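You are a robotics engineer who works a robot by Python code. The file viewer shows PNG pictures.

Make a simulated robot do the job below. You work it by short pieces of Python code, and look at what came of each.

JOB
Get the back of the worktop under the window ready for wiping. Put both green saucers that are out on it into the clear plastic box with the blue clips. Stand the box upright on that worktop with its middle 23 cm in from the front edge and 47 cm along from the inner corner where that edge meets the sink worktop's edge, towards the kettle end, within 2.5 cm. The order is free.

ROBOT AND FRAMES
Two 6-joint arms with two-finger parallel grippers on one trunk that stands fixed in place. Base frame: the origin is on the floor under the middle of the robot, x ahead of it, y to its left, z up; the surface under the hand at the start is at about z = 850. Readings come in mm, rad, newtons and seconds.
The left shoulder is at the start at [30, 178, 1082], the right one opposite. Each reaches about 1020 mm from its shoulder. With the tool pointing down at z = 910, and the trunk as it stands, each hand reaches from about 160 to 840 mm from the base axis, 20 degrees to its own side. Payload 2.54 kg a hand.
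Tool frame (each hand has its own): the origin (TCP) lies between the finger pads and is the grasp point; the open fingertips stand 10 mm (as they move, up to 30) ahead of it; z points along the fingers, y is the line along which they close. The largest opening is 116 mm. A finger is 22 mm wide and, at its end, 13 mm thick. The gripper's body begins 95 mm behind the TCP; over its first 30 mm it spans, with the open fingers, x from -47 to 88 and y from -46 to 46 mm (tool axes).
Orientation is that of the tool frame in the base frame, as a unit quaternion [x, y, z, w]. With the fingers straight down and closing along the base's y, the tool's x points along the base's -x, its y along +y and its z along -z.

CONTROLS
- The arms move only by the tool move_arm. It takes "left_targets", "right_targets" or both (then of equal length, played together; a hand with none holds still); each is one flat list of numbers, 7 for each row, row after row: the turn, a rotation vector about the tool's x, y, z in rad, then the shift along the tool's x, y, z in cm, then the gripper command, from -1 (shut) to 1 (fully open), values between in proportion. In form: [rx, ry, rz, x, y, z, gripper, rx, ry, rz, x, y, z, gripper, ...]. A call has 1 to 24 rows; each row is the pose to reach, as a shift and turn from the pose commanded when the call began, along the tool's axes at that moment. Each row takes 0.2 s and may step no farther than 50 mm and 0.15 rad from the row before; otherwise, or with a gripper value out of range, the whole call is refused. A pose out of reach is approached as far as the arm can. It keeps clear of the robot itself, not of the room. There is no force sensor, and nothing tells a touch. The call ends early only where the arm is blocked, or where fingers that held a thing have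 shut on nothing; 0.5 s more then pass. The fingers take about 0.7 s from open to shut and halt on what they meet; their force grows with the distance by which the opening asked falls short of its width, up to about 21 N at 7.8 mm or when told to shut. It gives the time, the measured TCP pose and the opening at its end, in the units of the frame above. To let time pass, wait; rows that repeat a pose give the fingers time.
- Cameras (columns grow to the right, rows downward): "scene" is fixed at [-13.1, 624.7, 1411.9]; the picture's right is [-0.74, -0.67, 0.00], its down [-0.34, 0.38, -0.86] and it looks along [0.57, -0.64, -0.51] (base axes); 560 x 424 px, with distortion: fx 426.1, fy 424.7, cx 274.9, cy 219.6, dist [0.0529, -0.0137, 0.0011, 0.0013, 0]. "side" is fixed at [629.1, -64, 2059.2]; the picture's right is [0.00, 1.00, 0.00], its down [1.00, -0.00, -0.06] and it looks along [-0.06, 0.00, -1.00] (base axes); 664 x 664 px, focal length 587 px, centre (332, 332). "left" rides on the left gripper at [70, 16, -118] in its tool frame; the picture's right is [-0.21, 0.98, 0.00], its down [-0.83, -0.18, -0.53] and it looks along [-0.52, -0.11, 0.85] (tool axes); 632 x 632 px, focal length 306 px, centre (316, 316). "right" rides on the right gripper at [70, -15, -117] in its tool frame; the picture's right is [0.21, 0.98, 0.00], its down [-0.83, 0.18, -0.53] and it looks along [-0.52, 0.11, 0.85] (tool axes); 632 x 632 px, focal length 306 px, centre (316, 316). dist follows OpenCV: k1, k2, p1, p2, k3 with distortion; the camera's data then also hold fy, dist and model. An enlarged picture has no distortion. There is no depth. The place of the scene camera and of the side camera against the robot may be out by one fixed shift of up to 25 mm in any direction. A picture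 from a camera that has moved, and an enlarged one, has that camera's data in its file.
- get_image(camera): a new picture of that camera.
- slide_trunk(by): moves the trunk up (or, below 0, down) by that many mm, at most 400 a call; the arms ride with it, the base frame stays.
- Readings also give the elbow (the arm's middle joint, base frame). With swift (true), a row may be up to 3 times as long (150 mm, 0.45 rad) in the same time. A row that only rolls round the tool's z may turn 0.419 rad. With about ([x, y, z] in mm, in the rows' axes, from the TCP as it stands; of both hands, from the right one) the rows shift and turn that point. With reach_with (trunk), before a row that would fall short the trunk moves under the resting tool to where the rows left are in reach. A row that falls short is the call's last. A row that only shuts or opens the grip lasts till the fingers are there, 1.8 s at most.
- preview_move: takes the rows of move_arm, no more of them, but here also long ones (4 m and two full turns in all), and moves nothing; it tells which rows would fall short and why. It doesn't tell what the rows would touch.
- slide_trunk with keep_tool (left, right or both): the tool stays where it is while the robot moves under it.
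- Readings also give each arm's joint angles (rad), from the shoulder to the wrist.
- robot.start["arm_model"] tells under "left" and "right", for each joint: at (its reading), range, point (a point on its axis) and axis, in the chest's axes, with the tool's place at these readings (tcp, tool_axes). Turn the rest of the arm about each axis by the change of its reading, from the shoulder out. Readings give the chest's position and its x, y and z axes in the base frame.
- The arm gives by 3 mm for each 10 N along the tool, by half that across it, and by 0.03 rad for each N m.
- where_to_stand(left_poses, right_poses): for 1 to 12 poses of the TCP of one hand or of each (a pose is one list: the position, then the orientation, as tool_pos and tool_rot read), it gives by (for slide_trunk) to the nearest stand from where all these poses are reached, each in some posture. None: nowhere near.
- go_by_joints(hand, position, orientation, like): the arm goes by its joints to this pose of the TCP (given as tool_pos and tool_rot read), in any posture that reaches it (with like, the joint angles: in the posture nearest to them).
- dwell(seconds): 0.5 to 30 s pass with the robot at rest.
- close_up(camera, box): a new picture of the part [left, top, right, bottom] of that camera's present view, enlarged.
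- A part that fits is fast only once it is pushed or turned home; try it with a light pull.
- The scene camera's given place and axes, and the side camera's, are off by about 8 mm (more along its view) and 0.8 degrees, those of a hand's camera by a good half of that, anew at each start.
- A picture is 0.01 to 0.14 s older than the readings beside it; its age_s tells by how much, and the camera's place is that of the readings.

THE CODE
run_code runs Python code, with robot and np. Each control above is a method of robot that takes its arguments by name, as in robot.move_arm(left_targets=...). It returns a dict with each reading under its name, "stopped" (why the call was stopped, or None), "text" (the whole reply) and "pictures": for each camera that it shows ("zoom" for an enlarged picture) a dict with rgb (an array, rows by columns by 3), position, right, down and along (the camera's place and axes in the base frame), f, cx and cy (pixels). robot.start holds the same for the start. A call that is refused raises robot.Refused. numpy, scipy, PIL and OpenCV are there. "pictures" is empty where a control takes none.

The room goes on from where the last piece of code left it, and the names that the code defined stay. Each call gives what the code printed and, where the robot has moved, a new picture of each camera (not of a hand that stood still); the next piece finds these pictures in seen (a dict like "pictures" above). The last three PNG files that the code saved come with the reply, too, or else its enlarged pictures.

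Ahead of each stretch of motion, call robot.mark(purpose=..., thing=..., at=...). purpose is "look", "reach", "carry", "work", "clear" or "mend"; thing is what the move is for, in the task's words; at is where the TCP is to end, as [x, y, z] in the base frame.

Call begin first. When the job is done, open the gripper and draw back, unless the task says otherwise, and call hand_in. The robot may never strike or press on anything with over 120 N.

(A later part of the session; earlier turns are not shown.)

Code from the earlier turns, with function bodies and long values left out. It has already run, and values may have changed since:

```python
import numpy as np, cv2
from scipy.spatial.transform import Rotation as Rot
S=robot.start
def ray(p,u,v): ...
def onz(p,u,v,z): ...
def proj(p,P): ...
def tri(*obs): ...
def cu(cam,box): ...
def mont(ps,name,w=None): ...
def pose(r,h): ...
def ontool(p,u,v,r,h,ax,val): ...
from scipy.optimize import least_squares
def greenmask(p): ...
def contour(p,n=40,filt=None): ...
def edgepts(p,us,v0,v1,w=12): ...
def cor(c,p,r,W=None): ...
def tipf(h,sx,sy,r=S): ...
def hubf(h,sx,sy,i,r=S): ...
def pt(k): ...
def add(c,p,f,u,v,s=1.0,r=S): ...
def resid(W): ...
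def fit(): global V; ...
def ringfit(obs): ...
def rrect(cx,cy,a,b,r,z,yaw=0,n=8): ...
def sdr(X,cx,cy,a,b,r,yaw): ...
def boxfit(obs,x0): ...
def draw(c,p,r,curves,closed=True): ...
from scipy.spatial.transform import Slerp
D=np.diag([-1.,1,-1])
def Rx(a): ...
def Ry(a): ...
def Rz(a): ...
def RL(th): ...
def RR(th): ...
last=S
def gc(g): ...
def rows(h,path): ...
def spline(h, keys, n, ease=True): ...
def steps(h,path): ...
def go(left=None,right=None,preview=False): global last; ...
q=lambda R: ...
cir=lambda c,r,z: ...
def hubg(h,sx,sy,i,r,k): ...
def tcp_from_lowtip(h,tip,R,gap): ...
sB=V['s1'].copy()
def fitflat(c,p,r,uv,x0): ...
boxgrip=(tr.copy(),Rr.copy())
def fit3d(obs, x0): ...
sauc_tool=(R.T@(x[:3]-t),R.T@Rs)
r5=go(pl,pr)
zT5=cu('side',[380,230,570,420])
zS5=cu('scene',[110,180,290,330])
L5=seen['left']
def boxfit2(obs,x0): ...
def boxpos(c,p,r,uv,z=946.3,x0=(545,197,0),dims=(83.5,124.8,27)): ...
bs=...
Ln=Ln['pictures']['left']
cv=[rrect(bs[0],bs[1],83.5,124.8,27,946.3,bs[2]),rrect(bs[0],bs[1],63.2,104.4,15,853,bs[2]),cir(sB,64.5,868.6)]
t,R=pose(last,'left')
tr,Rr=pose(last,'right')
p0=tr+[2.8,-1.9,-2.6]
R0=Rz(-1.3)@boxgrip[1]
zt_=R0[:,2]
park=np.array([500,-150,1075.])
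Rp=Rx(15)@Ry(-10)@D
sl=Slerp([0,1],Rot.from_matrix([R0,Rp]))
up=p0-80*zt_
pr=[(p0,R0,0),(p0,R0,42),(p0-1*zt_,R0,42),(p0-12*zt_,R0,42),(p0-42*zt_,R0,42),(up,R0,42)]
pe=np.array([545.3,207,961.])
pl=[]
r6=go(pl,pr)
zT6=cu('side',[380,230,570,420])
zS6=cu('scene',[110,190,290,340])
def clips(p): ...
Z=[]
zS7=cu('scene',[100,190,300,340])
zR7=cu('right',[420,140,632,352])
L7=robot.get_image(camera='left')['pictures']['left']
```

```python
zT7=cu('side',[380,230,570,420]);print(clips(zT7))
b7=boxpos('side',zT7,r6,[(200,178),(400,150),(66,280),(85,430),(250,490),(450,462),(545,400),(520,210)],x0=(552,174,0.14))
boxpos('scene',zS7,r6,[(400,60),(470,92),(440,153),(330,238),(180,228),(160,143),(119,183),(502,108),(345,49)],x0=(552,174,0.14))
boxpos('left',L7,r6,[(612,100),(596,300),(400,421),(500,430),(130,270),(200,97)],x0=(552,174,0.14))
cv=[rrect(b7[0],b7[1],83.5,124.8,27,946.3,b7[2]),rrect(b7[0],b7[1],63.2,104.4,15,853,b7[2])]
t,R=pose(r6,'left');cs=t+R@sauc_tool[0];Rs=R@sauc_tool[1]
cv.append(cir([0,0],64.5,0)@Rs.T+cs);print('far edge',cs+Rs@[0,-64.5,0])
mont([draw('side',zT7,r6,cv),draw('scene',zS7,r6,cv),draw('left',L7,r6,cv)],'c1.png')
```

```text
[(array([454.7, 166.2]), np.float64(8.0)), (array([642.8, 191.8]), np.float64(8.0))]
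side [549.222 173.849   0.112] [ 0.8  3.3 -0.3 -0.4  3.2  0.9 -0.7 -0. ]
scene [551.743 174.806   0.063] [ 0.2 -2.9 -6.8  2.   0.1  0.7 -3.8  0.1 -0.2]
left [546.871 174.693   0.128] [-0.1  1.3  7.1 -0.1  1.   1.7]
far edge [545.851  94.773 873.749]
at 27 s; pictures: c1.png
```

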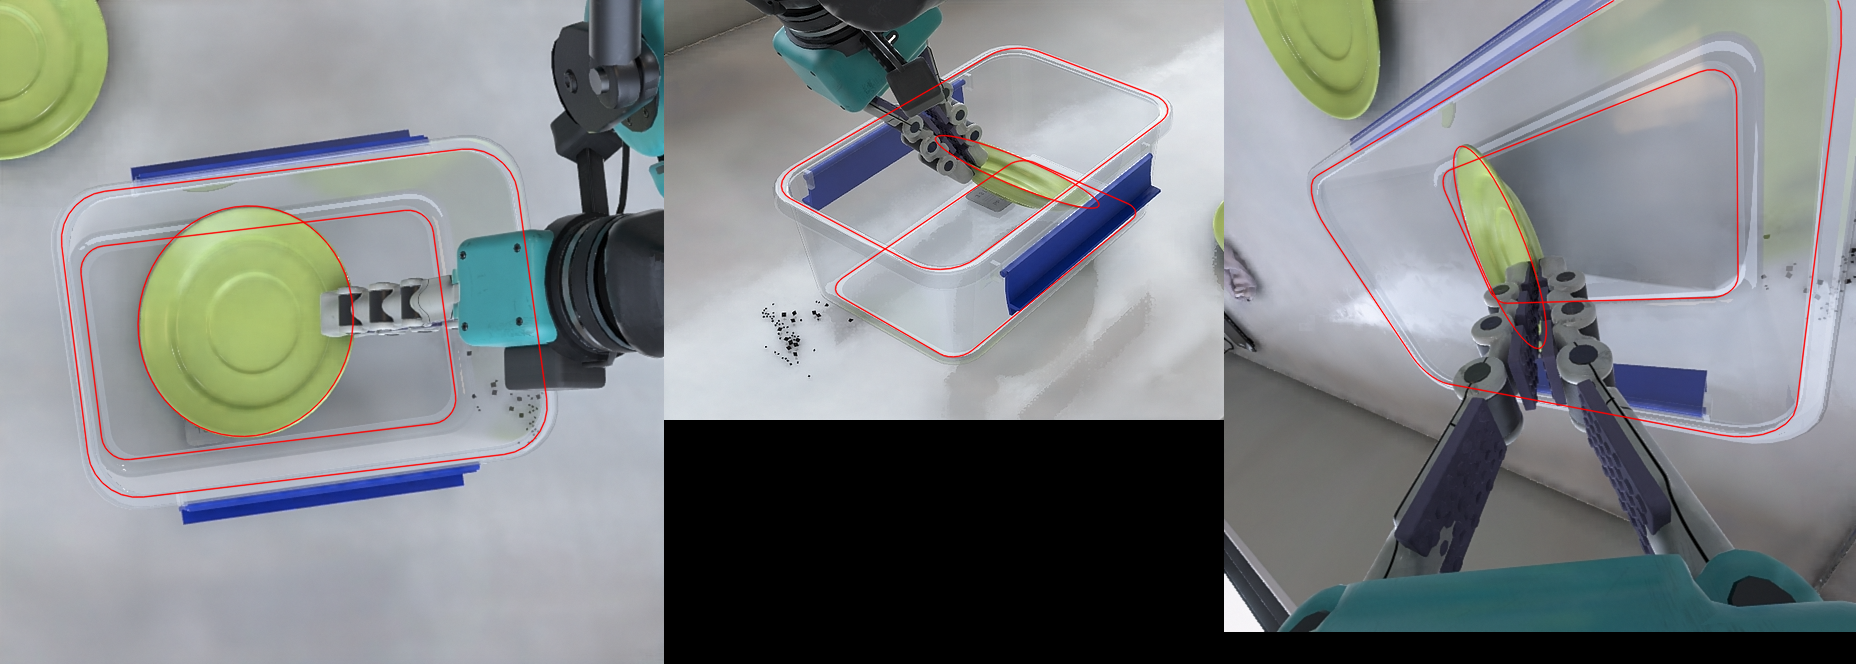

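```python
def edge_pose(bc,yaw,l,z,th,w=0,yawtool=None,ey=0.5):
    R=Rz(yaw if yawtool is None else yawtool)@RL(th)
    e=np.r_[bc[:2],0]+Rz(yaw)@np.array([w,l,z])
    return e-R@np.array([0,ey,16.9]),R
bc=np.array([549.,174])
pl=[edge_pose(bc,8,l,z,th,yawtool=yt,ey=ey)+(0,) for l,z,th,yt,ey in [(16,944,62,2.5,.3),(3,938,62,6,.3),(-2,931,62,8,.3),(1,923,62,8,.5),(7,913,62,8,1),(12,902,62,8,1.3),(15.5,892,62,8,1.6),(18,884,62,8,2),(19.5,879,62,8,2)]]
robot.mark(purpose='carry',thing='green saucer into the clear plastic box',at=[float(v) for v in pl[-1][0]])
r8=go(pl)
zT8=cu('side',[380,230,570,420]);print(clips(zT8));zS8=cu('scene',[100,190,300,340]);zR8=cu('right',[400,140,612,352])
mont([zT8,zS8,zR8],'c1.png')
```

```text
left max step (np.float64(14.3), 0.061)
left [545.3 199.1 895.9] err [-0.128 -0.318  1.039] rot err [-0.005  0.002 -0.004] gap 7.1 q [0.267, 0.63, 0.0, 2.454, 0.49, 1.632, -0.115]
t 28.9 stopped None chest [2.8, -0.3, 1080.8] []
[(array([454.7, 167.5]), np.float64(8.3)), (array([642.8, 191.7]), np.float64(8.0))]
at 29 s; pictures: scene, left, side, c1.png
```

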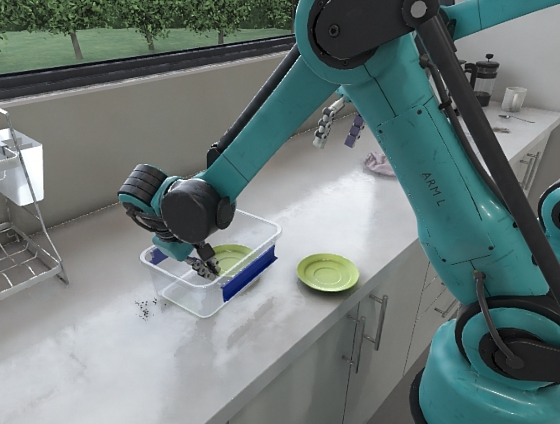

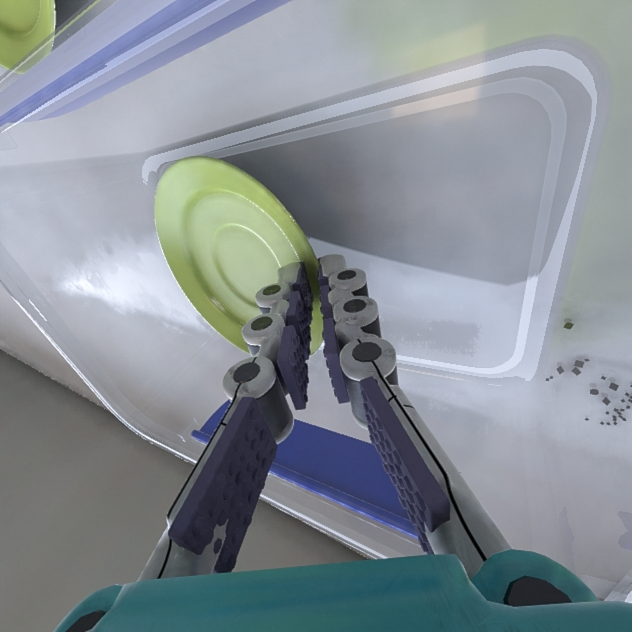

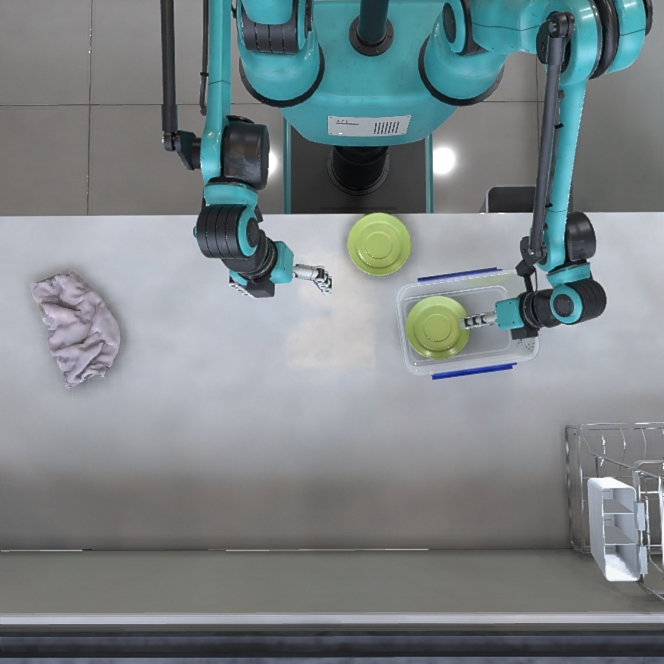

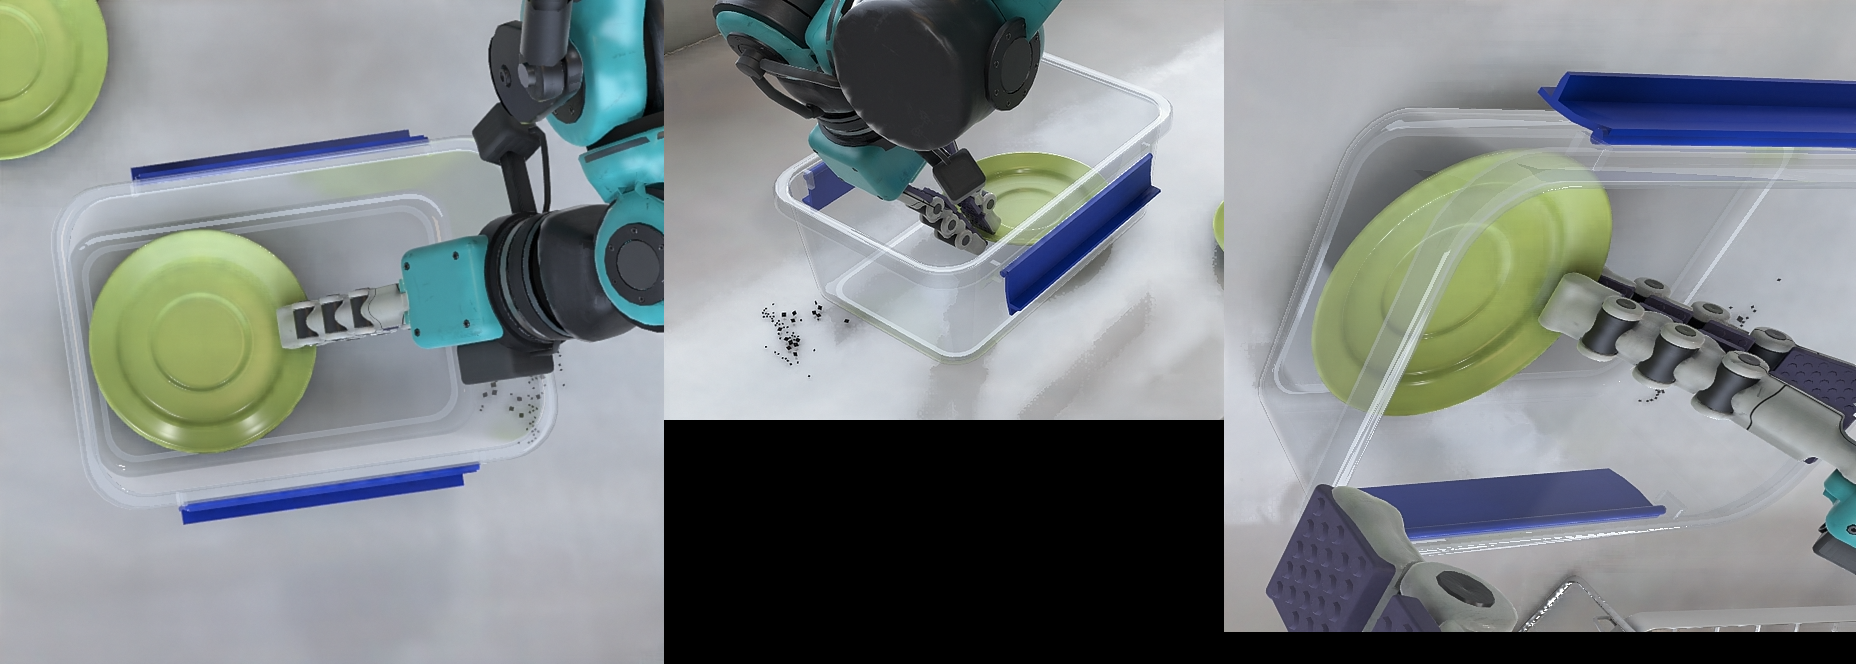

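```python
x,e=fit3d([('side',zT8,r8,contour(zT8,20,lambda c:c[:,0]<272)),('right',zR8,r8,[(86,330),(95,380),(130,411),(170,416),(240,402),(388,215),(378,178),(120,262),(180,197)]),('left',seen['left'],r8,[(153,210),(165,166),(200,156),(250,178),(175,275),(215,325)])],[555,130,875,3,0.1]);print(x,e)
t,R=pose(last,'left');YB=8;el=Rz(YB)@[0,1,0];RG=Rz(YB)@RL(50)
def gp(r,z,g): return (tcp_from_lowtip('left',np.r_[sB,0]+r*el+[0,0,z],RG,g+0.5),RG,g)
zt_=R[:,2]
pl=[(t,R,19),(t-8*zt_,R,19),(t-32*zt_+[0,-1,1],R,19),(t-66*zt_+[0,-6,3],R,19)]
for p,th,g in [((534,228,992),62,20),((510,224,1014),61,22),((474,210,1020),59,24),((435,190,1015),57,26),((400,167,1000),55,28),((378,145,971),53,28),((371,126,941),51,28)]:
    pl.append((np.array(p,float),Rz(YB)@RL(th),g))
pl+=[gp(90,883,26),gp(80,872,21),gp(76,868,19)]
print([p[0].round() for p in pl])
go(pl+[gp(56.8,858,14)],preview=True)
```

```text
[554.503 131.417 876.086   4.724   0.226] 0.38
[array([545., 199., 896.]), array([545., 203., 903.]), array([543., 213., 925.]), array([541., 224., 957.]), array([534., 228., 992.]), array([ 510.,  224., 1014.]), array([ 474.,  210., 1020.]), array([ 435.,  190., 1015.]), array([ 400.,  167., 1000.]), array([378., 145., 971.]), array([371., 126., 941.]), array([369., 114., 914.]), array([370., 106., 902.]), array([370., 103., 897.])]
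left max step (np.float64(44.5), 0.035)
left hand would fall short: row 15 (row 15: joint 3 at its end (1 is at the shoulder); short by 15.0 mm and 0.0 rad; the last pose is in reach with the trunk moved by -50.0 mm; with reach_with the robot looks for a place from which the rows are in reach)
at 29 s; pictures: scene, side
```

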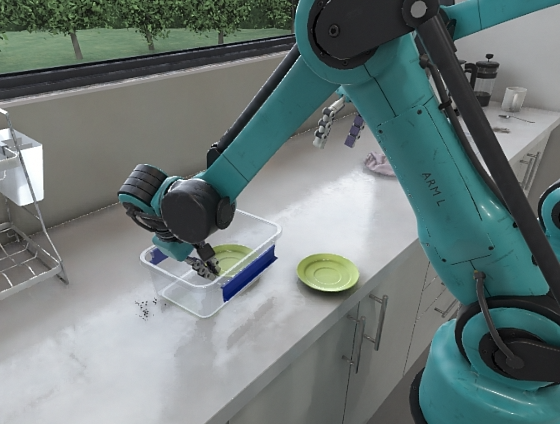

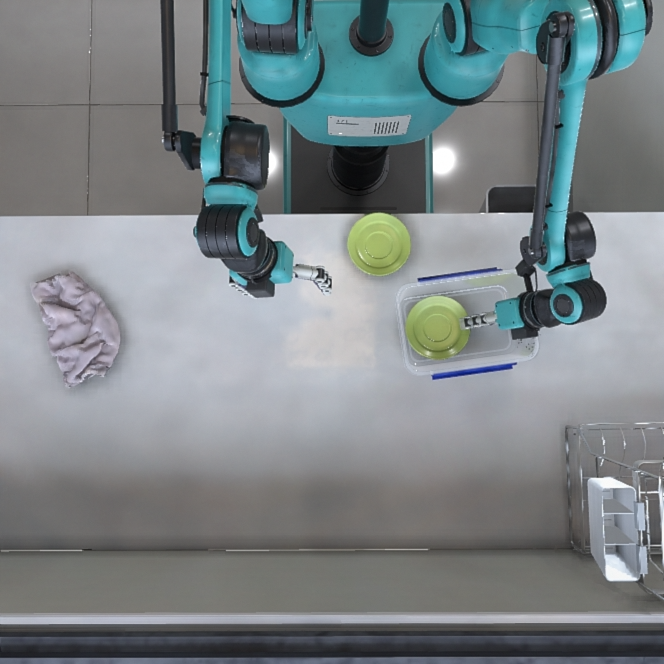

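```python
def planB(YB_):
    global YB,el,RG
    YB=YB_;el=Rz(YB)@[0,1,0];RG=Rz(YB)@RL(50)
    pl=[(t,R,19),(t-8*zt_,R,19),(t-32*zt_+[0,-1,1],R,19),(t-66*zt_+[0,-6,3],R,19)]
    g0=gp(90,883,26);dx=g0[0][0]-369
    for i,(p,th,g) in enumerate([((534,228,992),62,20),((510,224,1014),61,22),((474,210,1020),59,24),((435,190,1015),57,26),((400,167,1000),55,28),((378,145,971),53,28),((371,126,941),51,28)]):
        a=min(1,i/5)
        pl.append((np.array(p,float)+[a*dx,0,0],Rz(8+a*(YB-8))@RL(th),g))
    return pl+[g0,gp(80,872,21),gp(76,868,19)]
for y in(2,0,-2):
    pl=planB(y);print(y);go(pl+[gp(56,855,14)],preview=True)
```

```text
2
left max step (np.float64(42.9), 0.041)
every row is in reach
0
left max step (np.float64(42.4), 0.045)
every row is in reach
-2
left max step (np.float64(41.9), 0.049)
every row is in reach
at 29 s; pictures: scene, side
```

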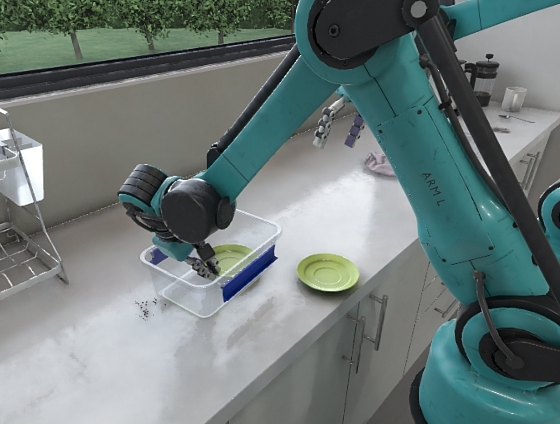

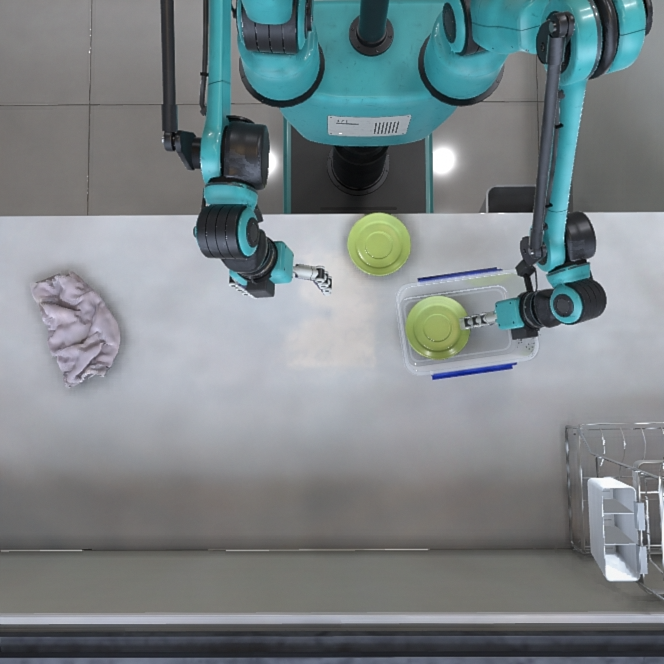

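```python
pl=planB(0)
robot.mark(purpose='clear',thing='first green saucer',at=[float(v) for v in pl[4][0]])
go(pl[:1])
robot.mark(purpose='reach',thing='second green saucer',at=[float(v) for v in gp(56.8,858,14)[0]])
r9=go(pl[1:])
zT9=cu('side',[335,190,570,425]);print(clips(zT9));zL9=cu('left',[150,135,400,385]);zR9=cu('right',[380,0,632,252])
mont([zT9,draw('left',zL9,r9,[cir(sB,64.5,868.6)]),zR9],'c1.png')
```

```text
left max step (np.float64(0.0), 0.0)
left [545.9 197.6 895.3] err [ 0.6 -1.5 -0.6] rot err [0.006 0.001 0.002] gap 18.7 q [0.264, 0.63, 0.0, 2.456, 0.483, 1.628, -0.112]
t 29.8 stopped None chest [3.1, -0.3, 1080.8] []
left max step (np.float64(42.4), 0.045)
left [382.4 106.8 895.9] err [-0.204  3.144 -0.965] rot err [ 0.002 -0.002  0.001] gap 18.1 q [0.237, 0.475, 0.0, 2.836, 0.684, 1.719, -0.185]
t 34.1 stopped None chest [2.6, -0.6, 1080.8] []
[(array([455.7, 165.8]), np.float64(7.8)), (array([642.7, 191.7]), np.float64(8.0))]
at 34 s; pictures: scene, left, side, c1.png
```

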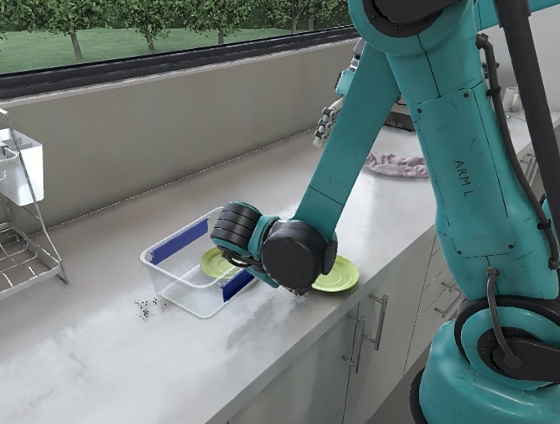

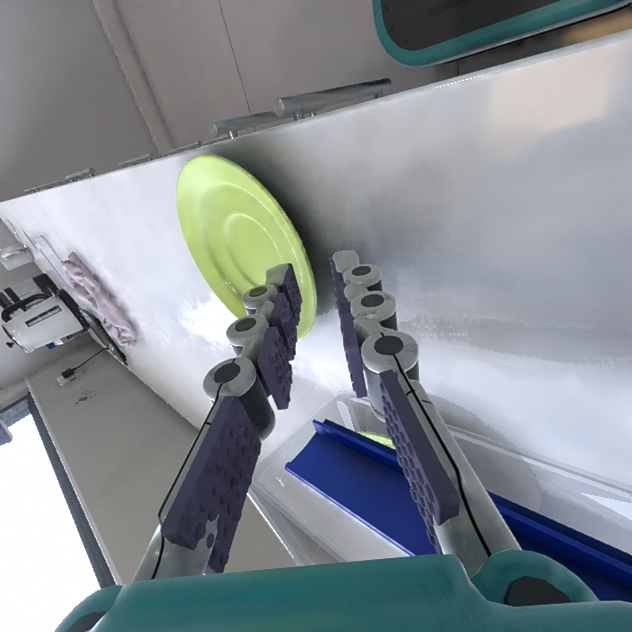

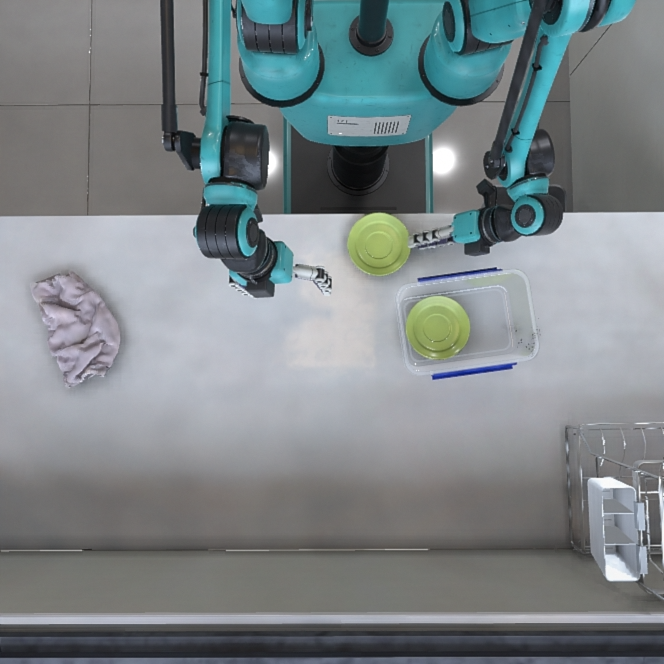

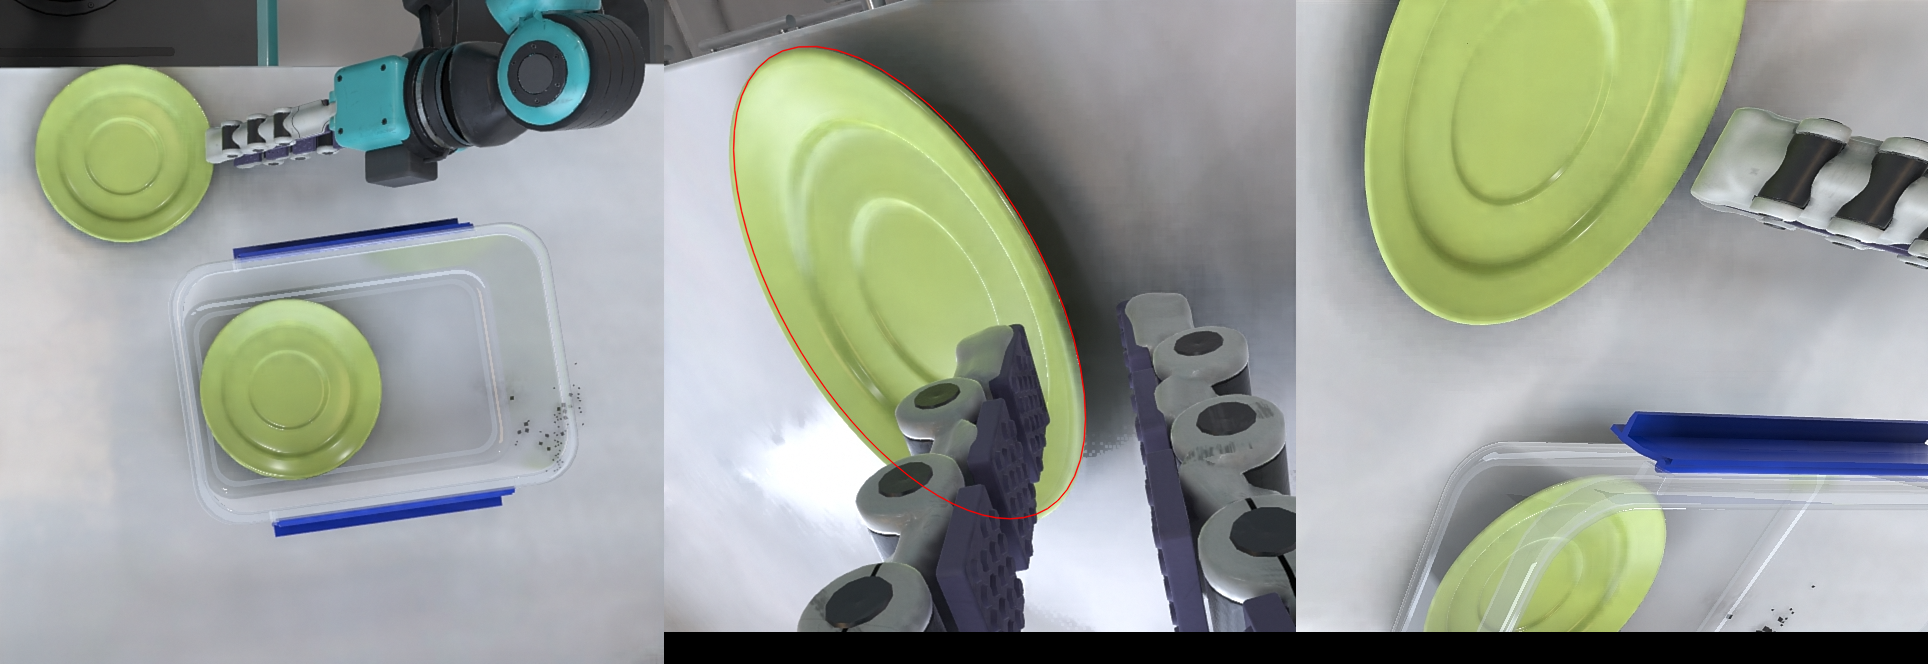

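```python
uv=contour(zL9,100,lambda c:~((c[:,0]>215)&(c[:,0]<390)&(c[:,1]>318)))
c9,e=fitflat('left',zL9,r9,uv,[*sB,868.6]);print(c9,e)
assert np.linalg.norm(c9-[*sB,868.6])<4
sB0=sB.copy();sB=c9[:2];dz=c9[2]-869.05
pl=[gp(72,863.5+dz,14),gp(65,860+dz,14),gp(60,858.4+dz,14),gp(57,857.9+dz,14)]
pl.append((pl[-1][0],RG,0))
r10=go(pl)
zL10=cu('left',[150,145,390,385]);zR10=cu('right',[400,0,600,200]);zT10=cu('side',[335,190,570,425]);print(clips(zT10))
mont([zL10,zR10,zT10],'c1.png')
```

```text
[383.141  16.012 869.063] 0.15473809152702955
left max step (np.float64(7.8), 0.003)
left [382.2  83.1 884.3] err [-0.941 -3.32  -0.871] rot err [-0.006  0.001  0.002] gap 6.4 q [0.183, 0.513, 0.0, 2.885, 0.695, 1.688, -0.141]
t 36.1 stopped None chest [2.7, -1.1, 1080.7] []
[(array([455.7, 166.2]), np.float64(7.7)), (array([642.7, 191.7]), np.float64(8.0))]
at 36 s; pictures: scene, left, side, c1.png
```

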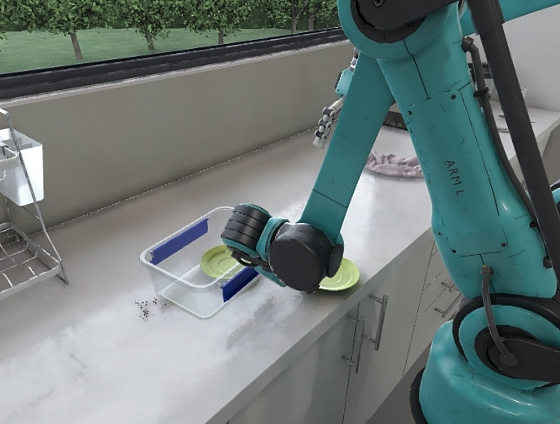

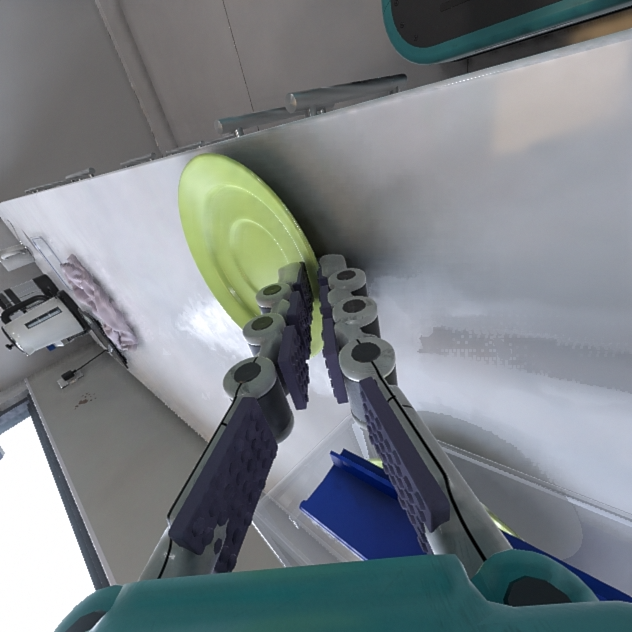

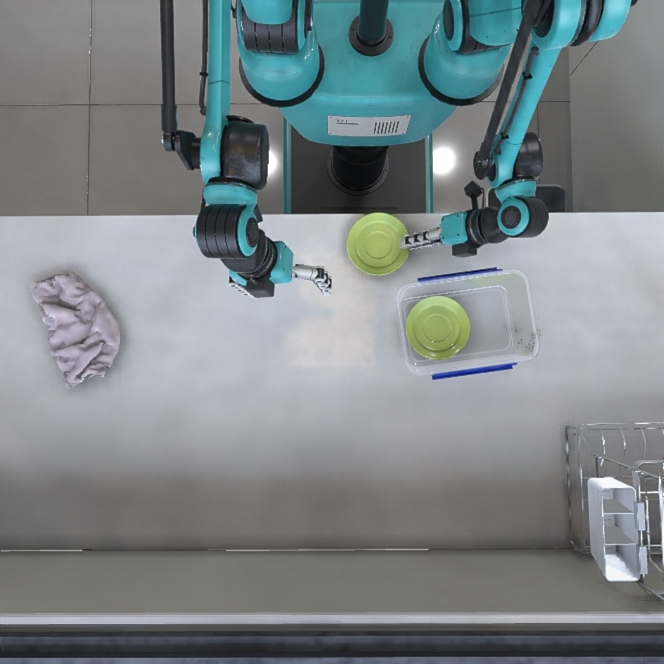

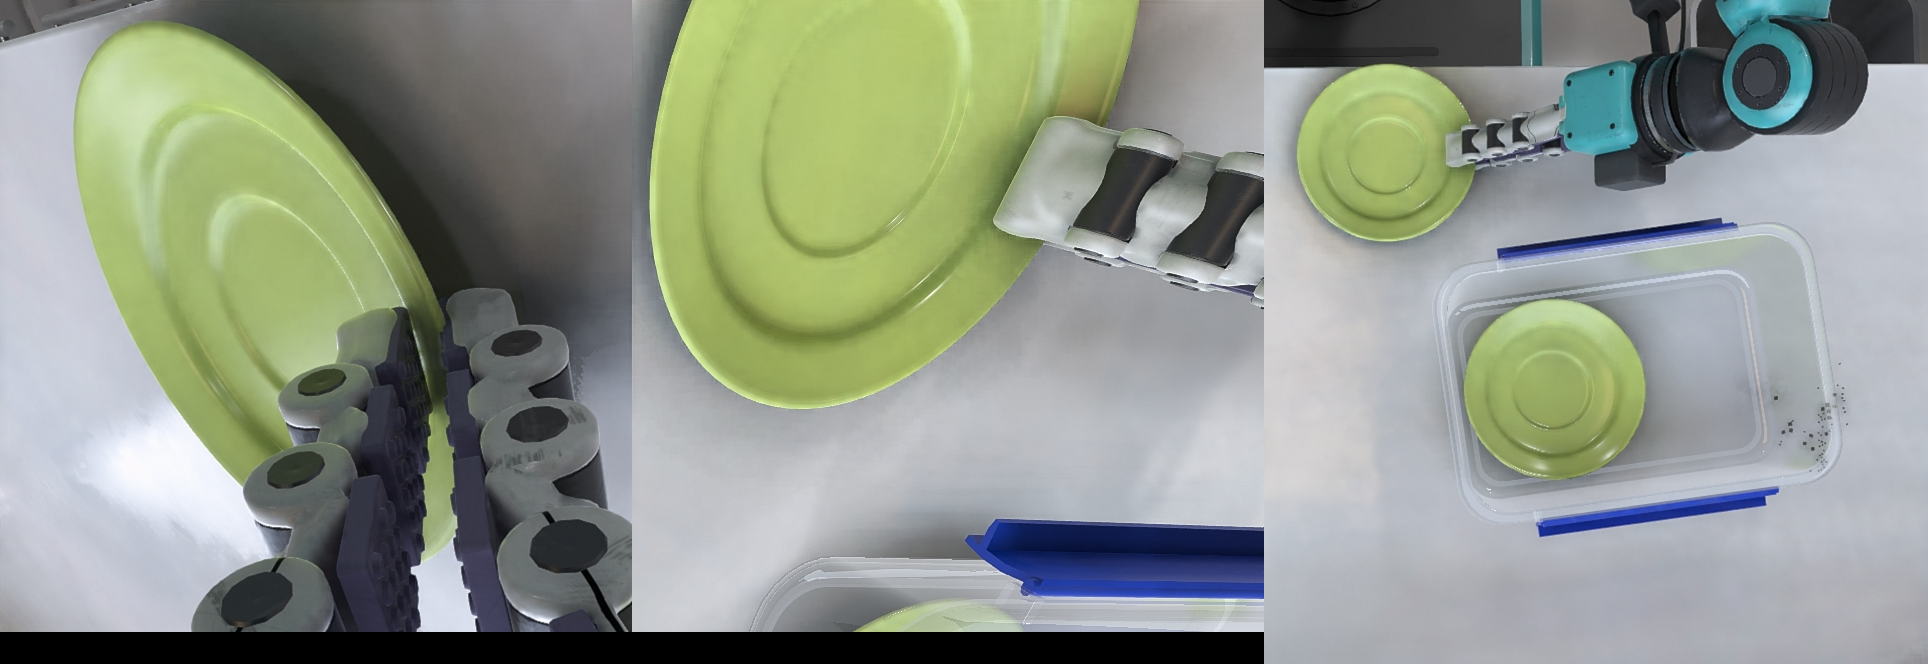

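```python
t,R=pose(last,'left')
pl=[(t+[0,dy,dz],RL(50),0) for dy,dz in [(-1,5),(-3,14),(-6,27),(-11,43),(-15,62),(-15,86)]]
for p,th,yw in [((386,78,1001),50,0),((401,100,1031),50.5,1),((430,131,1046),52,2.5),((466,159,1050),54,4.5),((501,181,1047),56.5,6.5),((529,193,1038),59,7.5),((543,196,1021),61,8),((547,193,1001),62,8),((548,189,988),62,8)]:
    pl.append((np.array(p,float),Rz(yw)@RL(th),0))
robot.mark(purpose='carry',thing='second green saucer into the clear plastic box',at=[546,199,905])
r11=go(pl)
zT11=cu('side',[380,230,570,420]);print(clips(zT11));zL11=cu('left',[130,110,410,390]);zR11=cu('right',[400,140,612,352])
cA,e=fitflat('side',zT10,r10,contour({'rgb':zT10['rgb']*(np.arange(664)[:,None,None]>280)},40),[555,131,873]);print(cA,e)
uv=contour({'rgb':zT10['rgb']*(np.arange(664)[:,None,None]>280)},60);q_=cor('side',zT10,S);X=np.array([onz(q_,u,v,873) for u,v in uv]);cA=(X.max(0)+X.min(0))/2;print(cA)
t,R=pose(r11,'left');cs=t+R@sauc_tool[0];Rs=R@sauc_tool[1]
cv=[cir([0,0],64.5,0)@Rs.T+cs,cir(cA,64.5,873)];print('far edge',cs+Rs@[0,-64.5,0])
mont([draw('side',zT11,r11,cv),draw('left',zL11,r11,cv),draw('right',zR11,r11,cv)],'c1.png')
```

```text
left max step (np.float64(45.8), 0.056)
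left [550.  190.1 988.6] err [2.  1.1 0.6] rot err [ 0.007 -0.002 -0.001] gap 2.6 q [0.243, 0.443, 0.0, 2.197, 0.478, 1.616, -0.096]
t 39.6 stopped None chest [3.3, 0.9, 1080.5] []
[(array([454.6, 166. ]), np.float64(8.0)), (array([642.8, 191.9]), np.float64(8.1))]
[554.565 132.283 872.891] 0.17439503971690795
[554.812 132.306 873.   ]
far edge [565.369  79.665 899.656]
at 40 s; pictures: scene, left, side, c1.png
```

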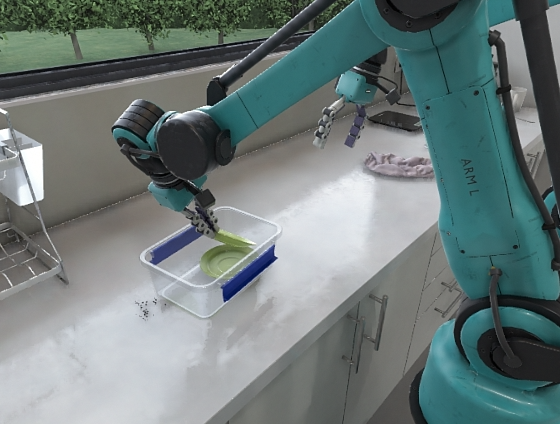

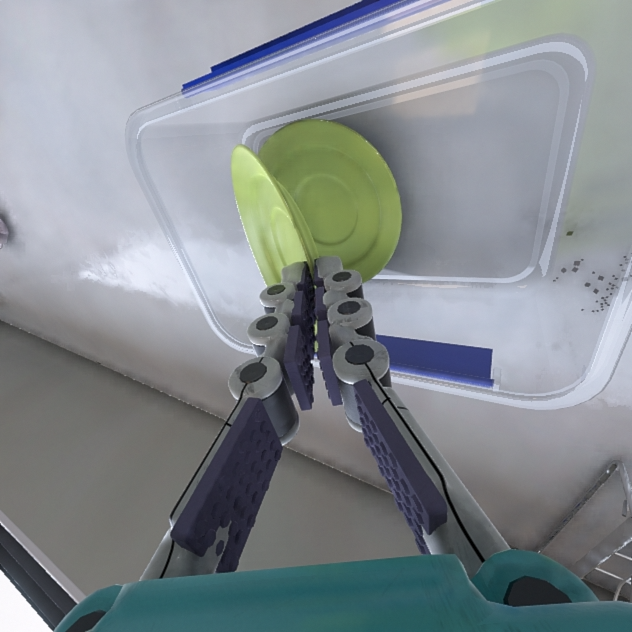

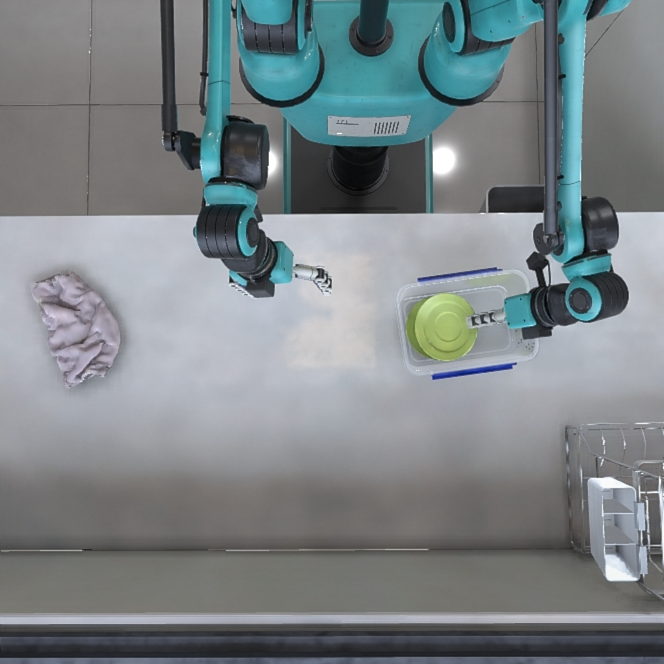

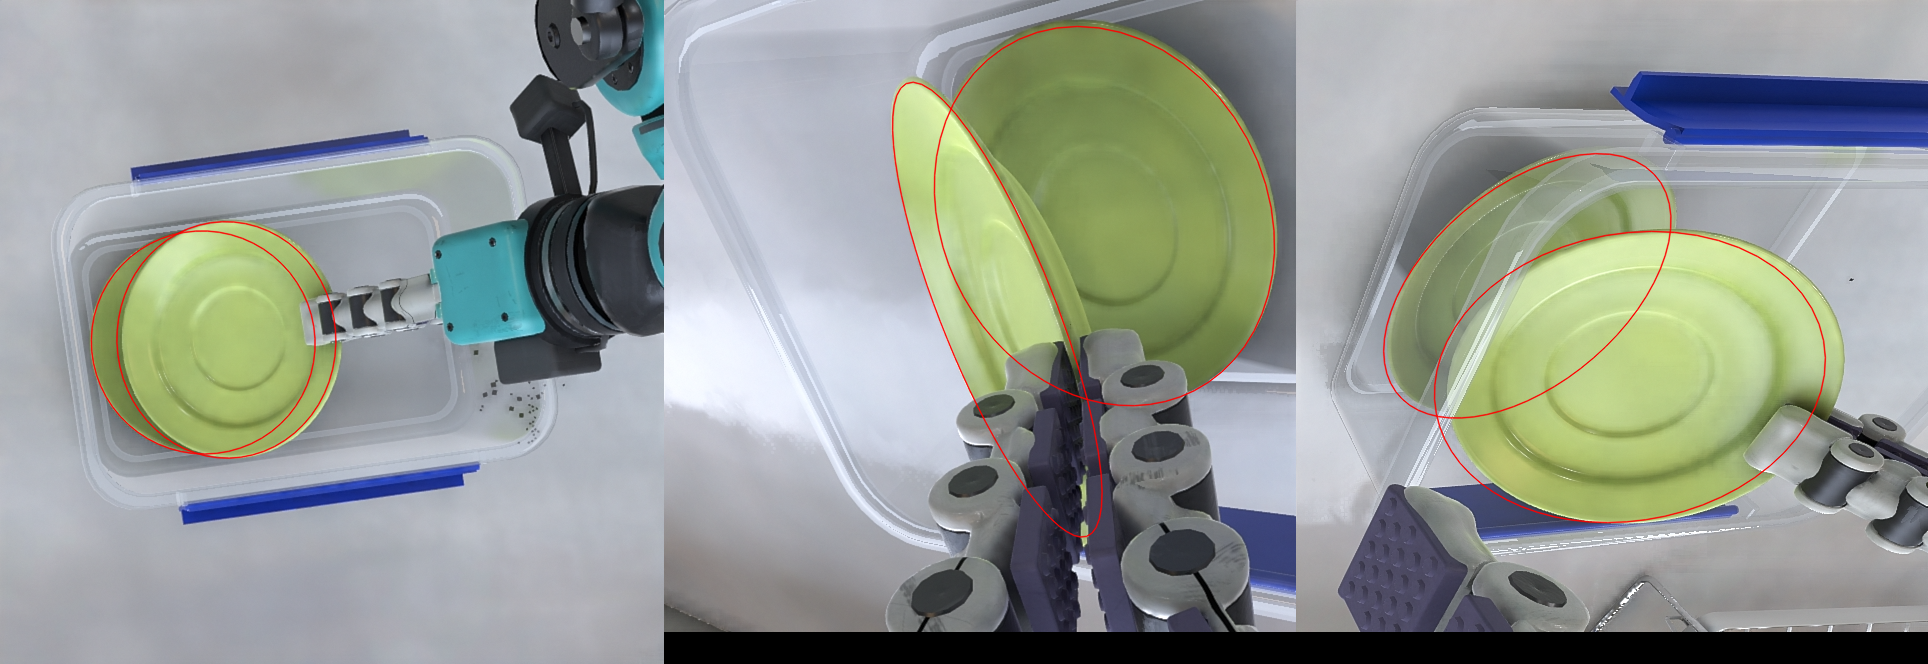

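```python
def edge_pose2(l,z,th,ey):
    R=Rz(8)@RL(th);e=np.array([554.3,132.3,0])+Rz(8)@np.array([0,l,z]);return e-R@np.array([0,ey,15.8]),R,0
pl=[edge_pose2(*a) for a in [(50,966,60.5,.5),(50,952,57.5,.5),(50,939,55,.5),(52.5,930,55,.6),(56.6,920,55,1),(60.5,909,56,1.4),(62.8,900,57.3,1.8),(63.6,894,58,2)]]
r12=go(pl)
zT12=cu('side',[380,230,570,420]);print(clips(zT12));zL12=cu('left',[130,120,410,400]);zS12=cu('scene',[180,220,280,295])
mont([zT12,zL12,zS12],'c1.png')
```

```text
left max step (np.float64(14.4), 0.052)
left [544.  203.5 909. ] err [-0.519  1.607  0.541] rot err [-0.013 -0.    -0.   ] gap 5.5 q [0.305, 0.623, 0.0, 2.442, 0.564, 1.66, -0.14]
t 41.6 stopped None chest [2.9, 1.1, 1080.5] []
[(array([454.7, 167.7]), np.float64(8.2)), (array([642.8, 191.8]), np.float64(8.0))]
at 42 s; pictures: scene, left, side, c1.png
```

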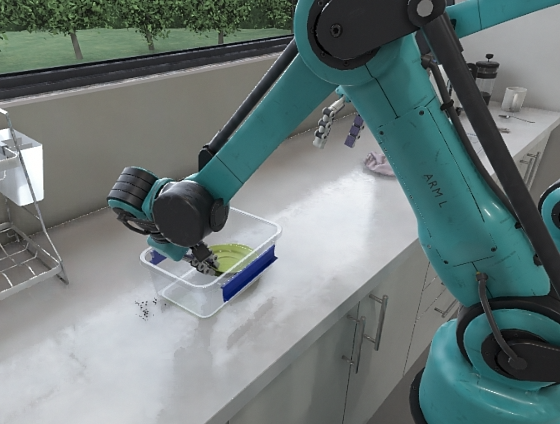

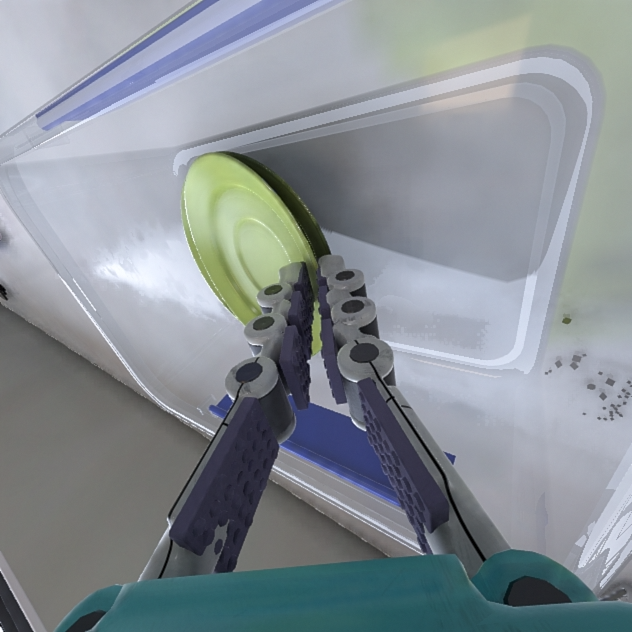

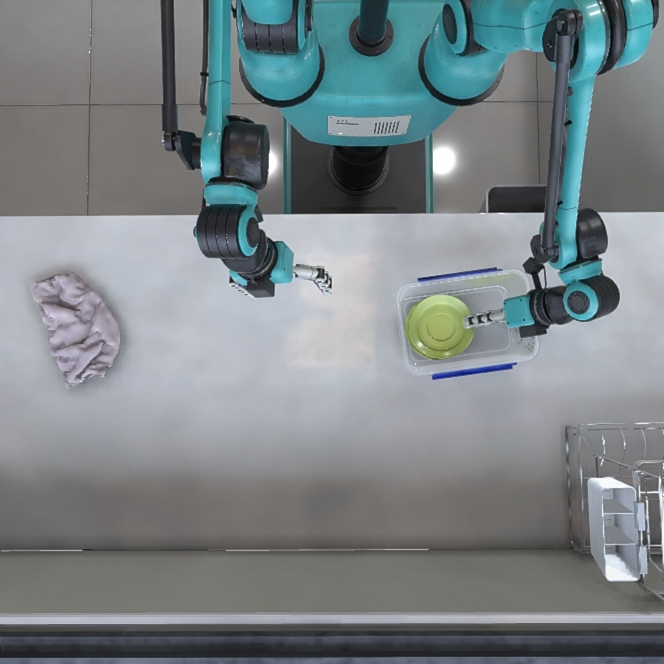

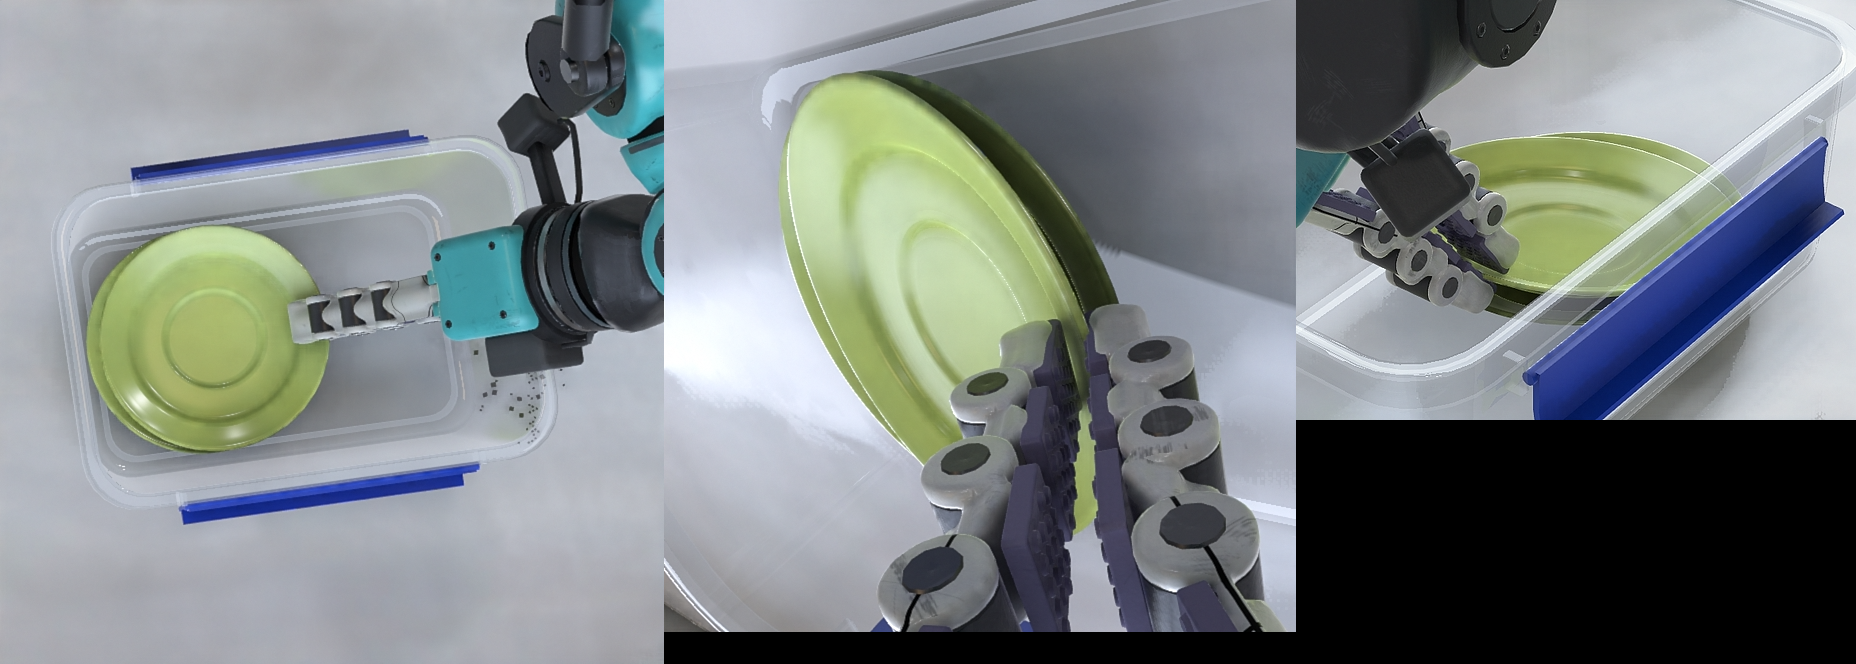

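```python
t,R=pose(last,'left')
robot.mark(purpose='clear',thing='second green saucer',at=[540,235,925])
r13=go([(t,R,13),(t+[-.2,1.5,0.5],R,20),(t+[-.4,3,1.5],R,26)])
zT13=cu('side',[380,230,570,420]);print(clips(zT13));zL13=cu('left',[130,120,410,400]);zS13=cu('scene',[180,220,280,295])
mont([zT13,zL13,zS13],'c1.png')
```

```text
left max step (np.float64(1.8), 0.0)
left [542.2 204.4 909.7] err [-1.4 -2.1 -0.8] rot err [ 0.011  0.003 -0.001] gap 26.2 q [0.305, 0.62, 0.0, 2.44, 0.555, 1.658, -0.141]
t 42.9 stopped None chest [3.2, 1.0, 1080.5] []
[(array([454.7, 167.7]), np.float64(8.2)), (array([642.8, 191.8]), np.float64(8.0))]
at 43 s; pictures: scene, left, side, c1.png
```

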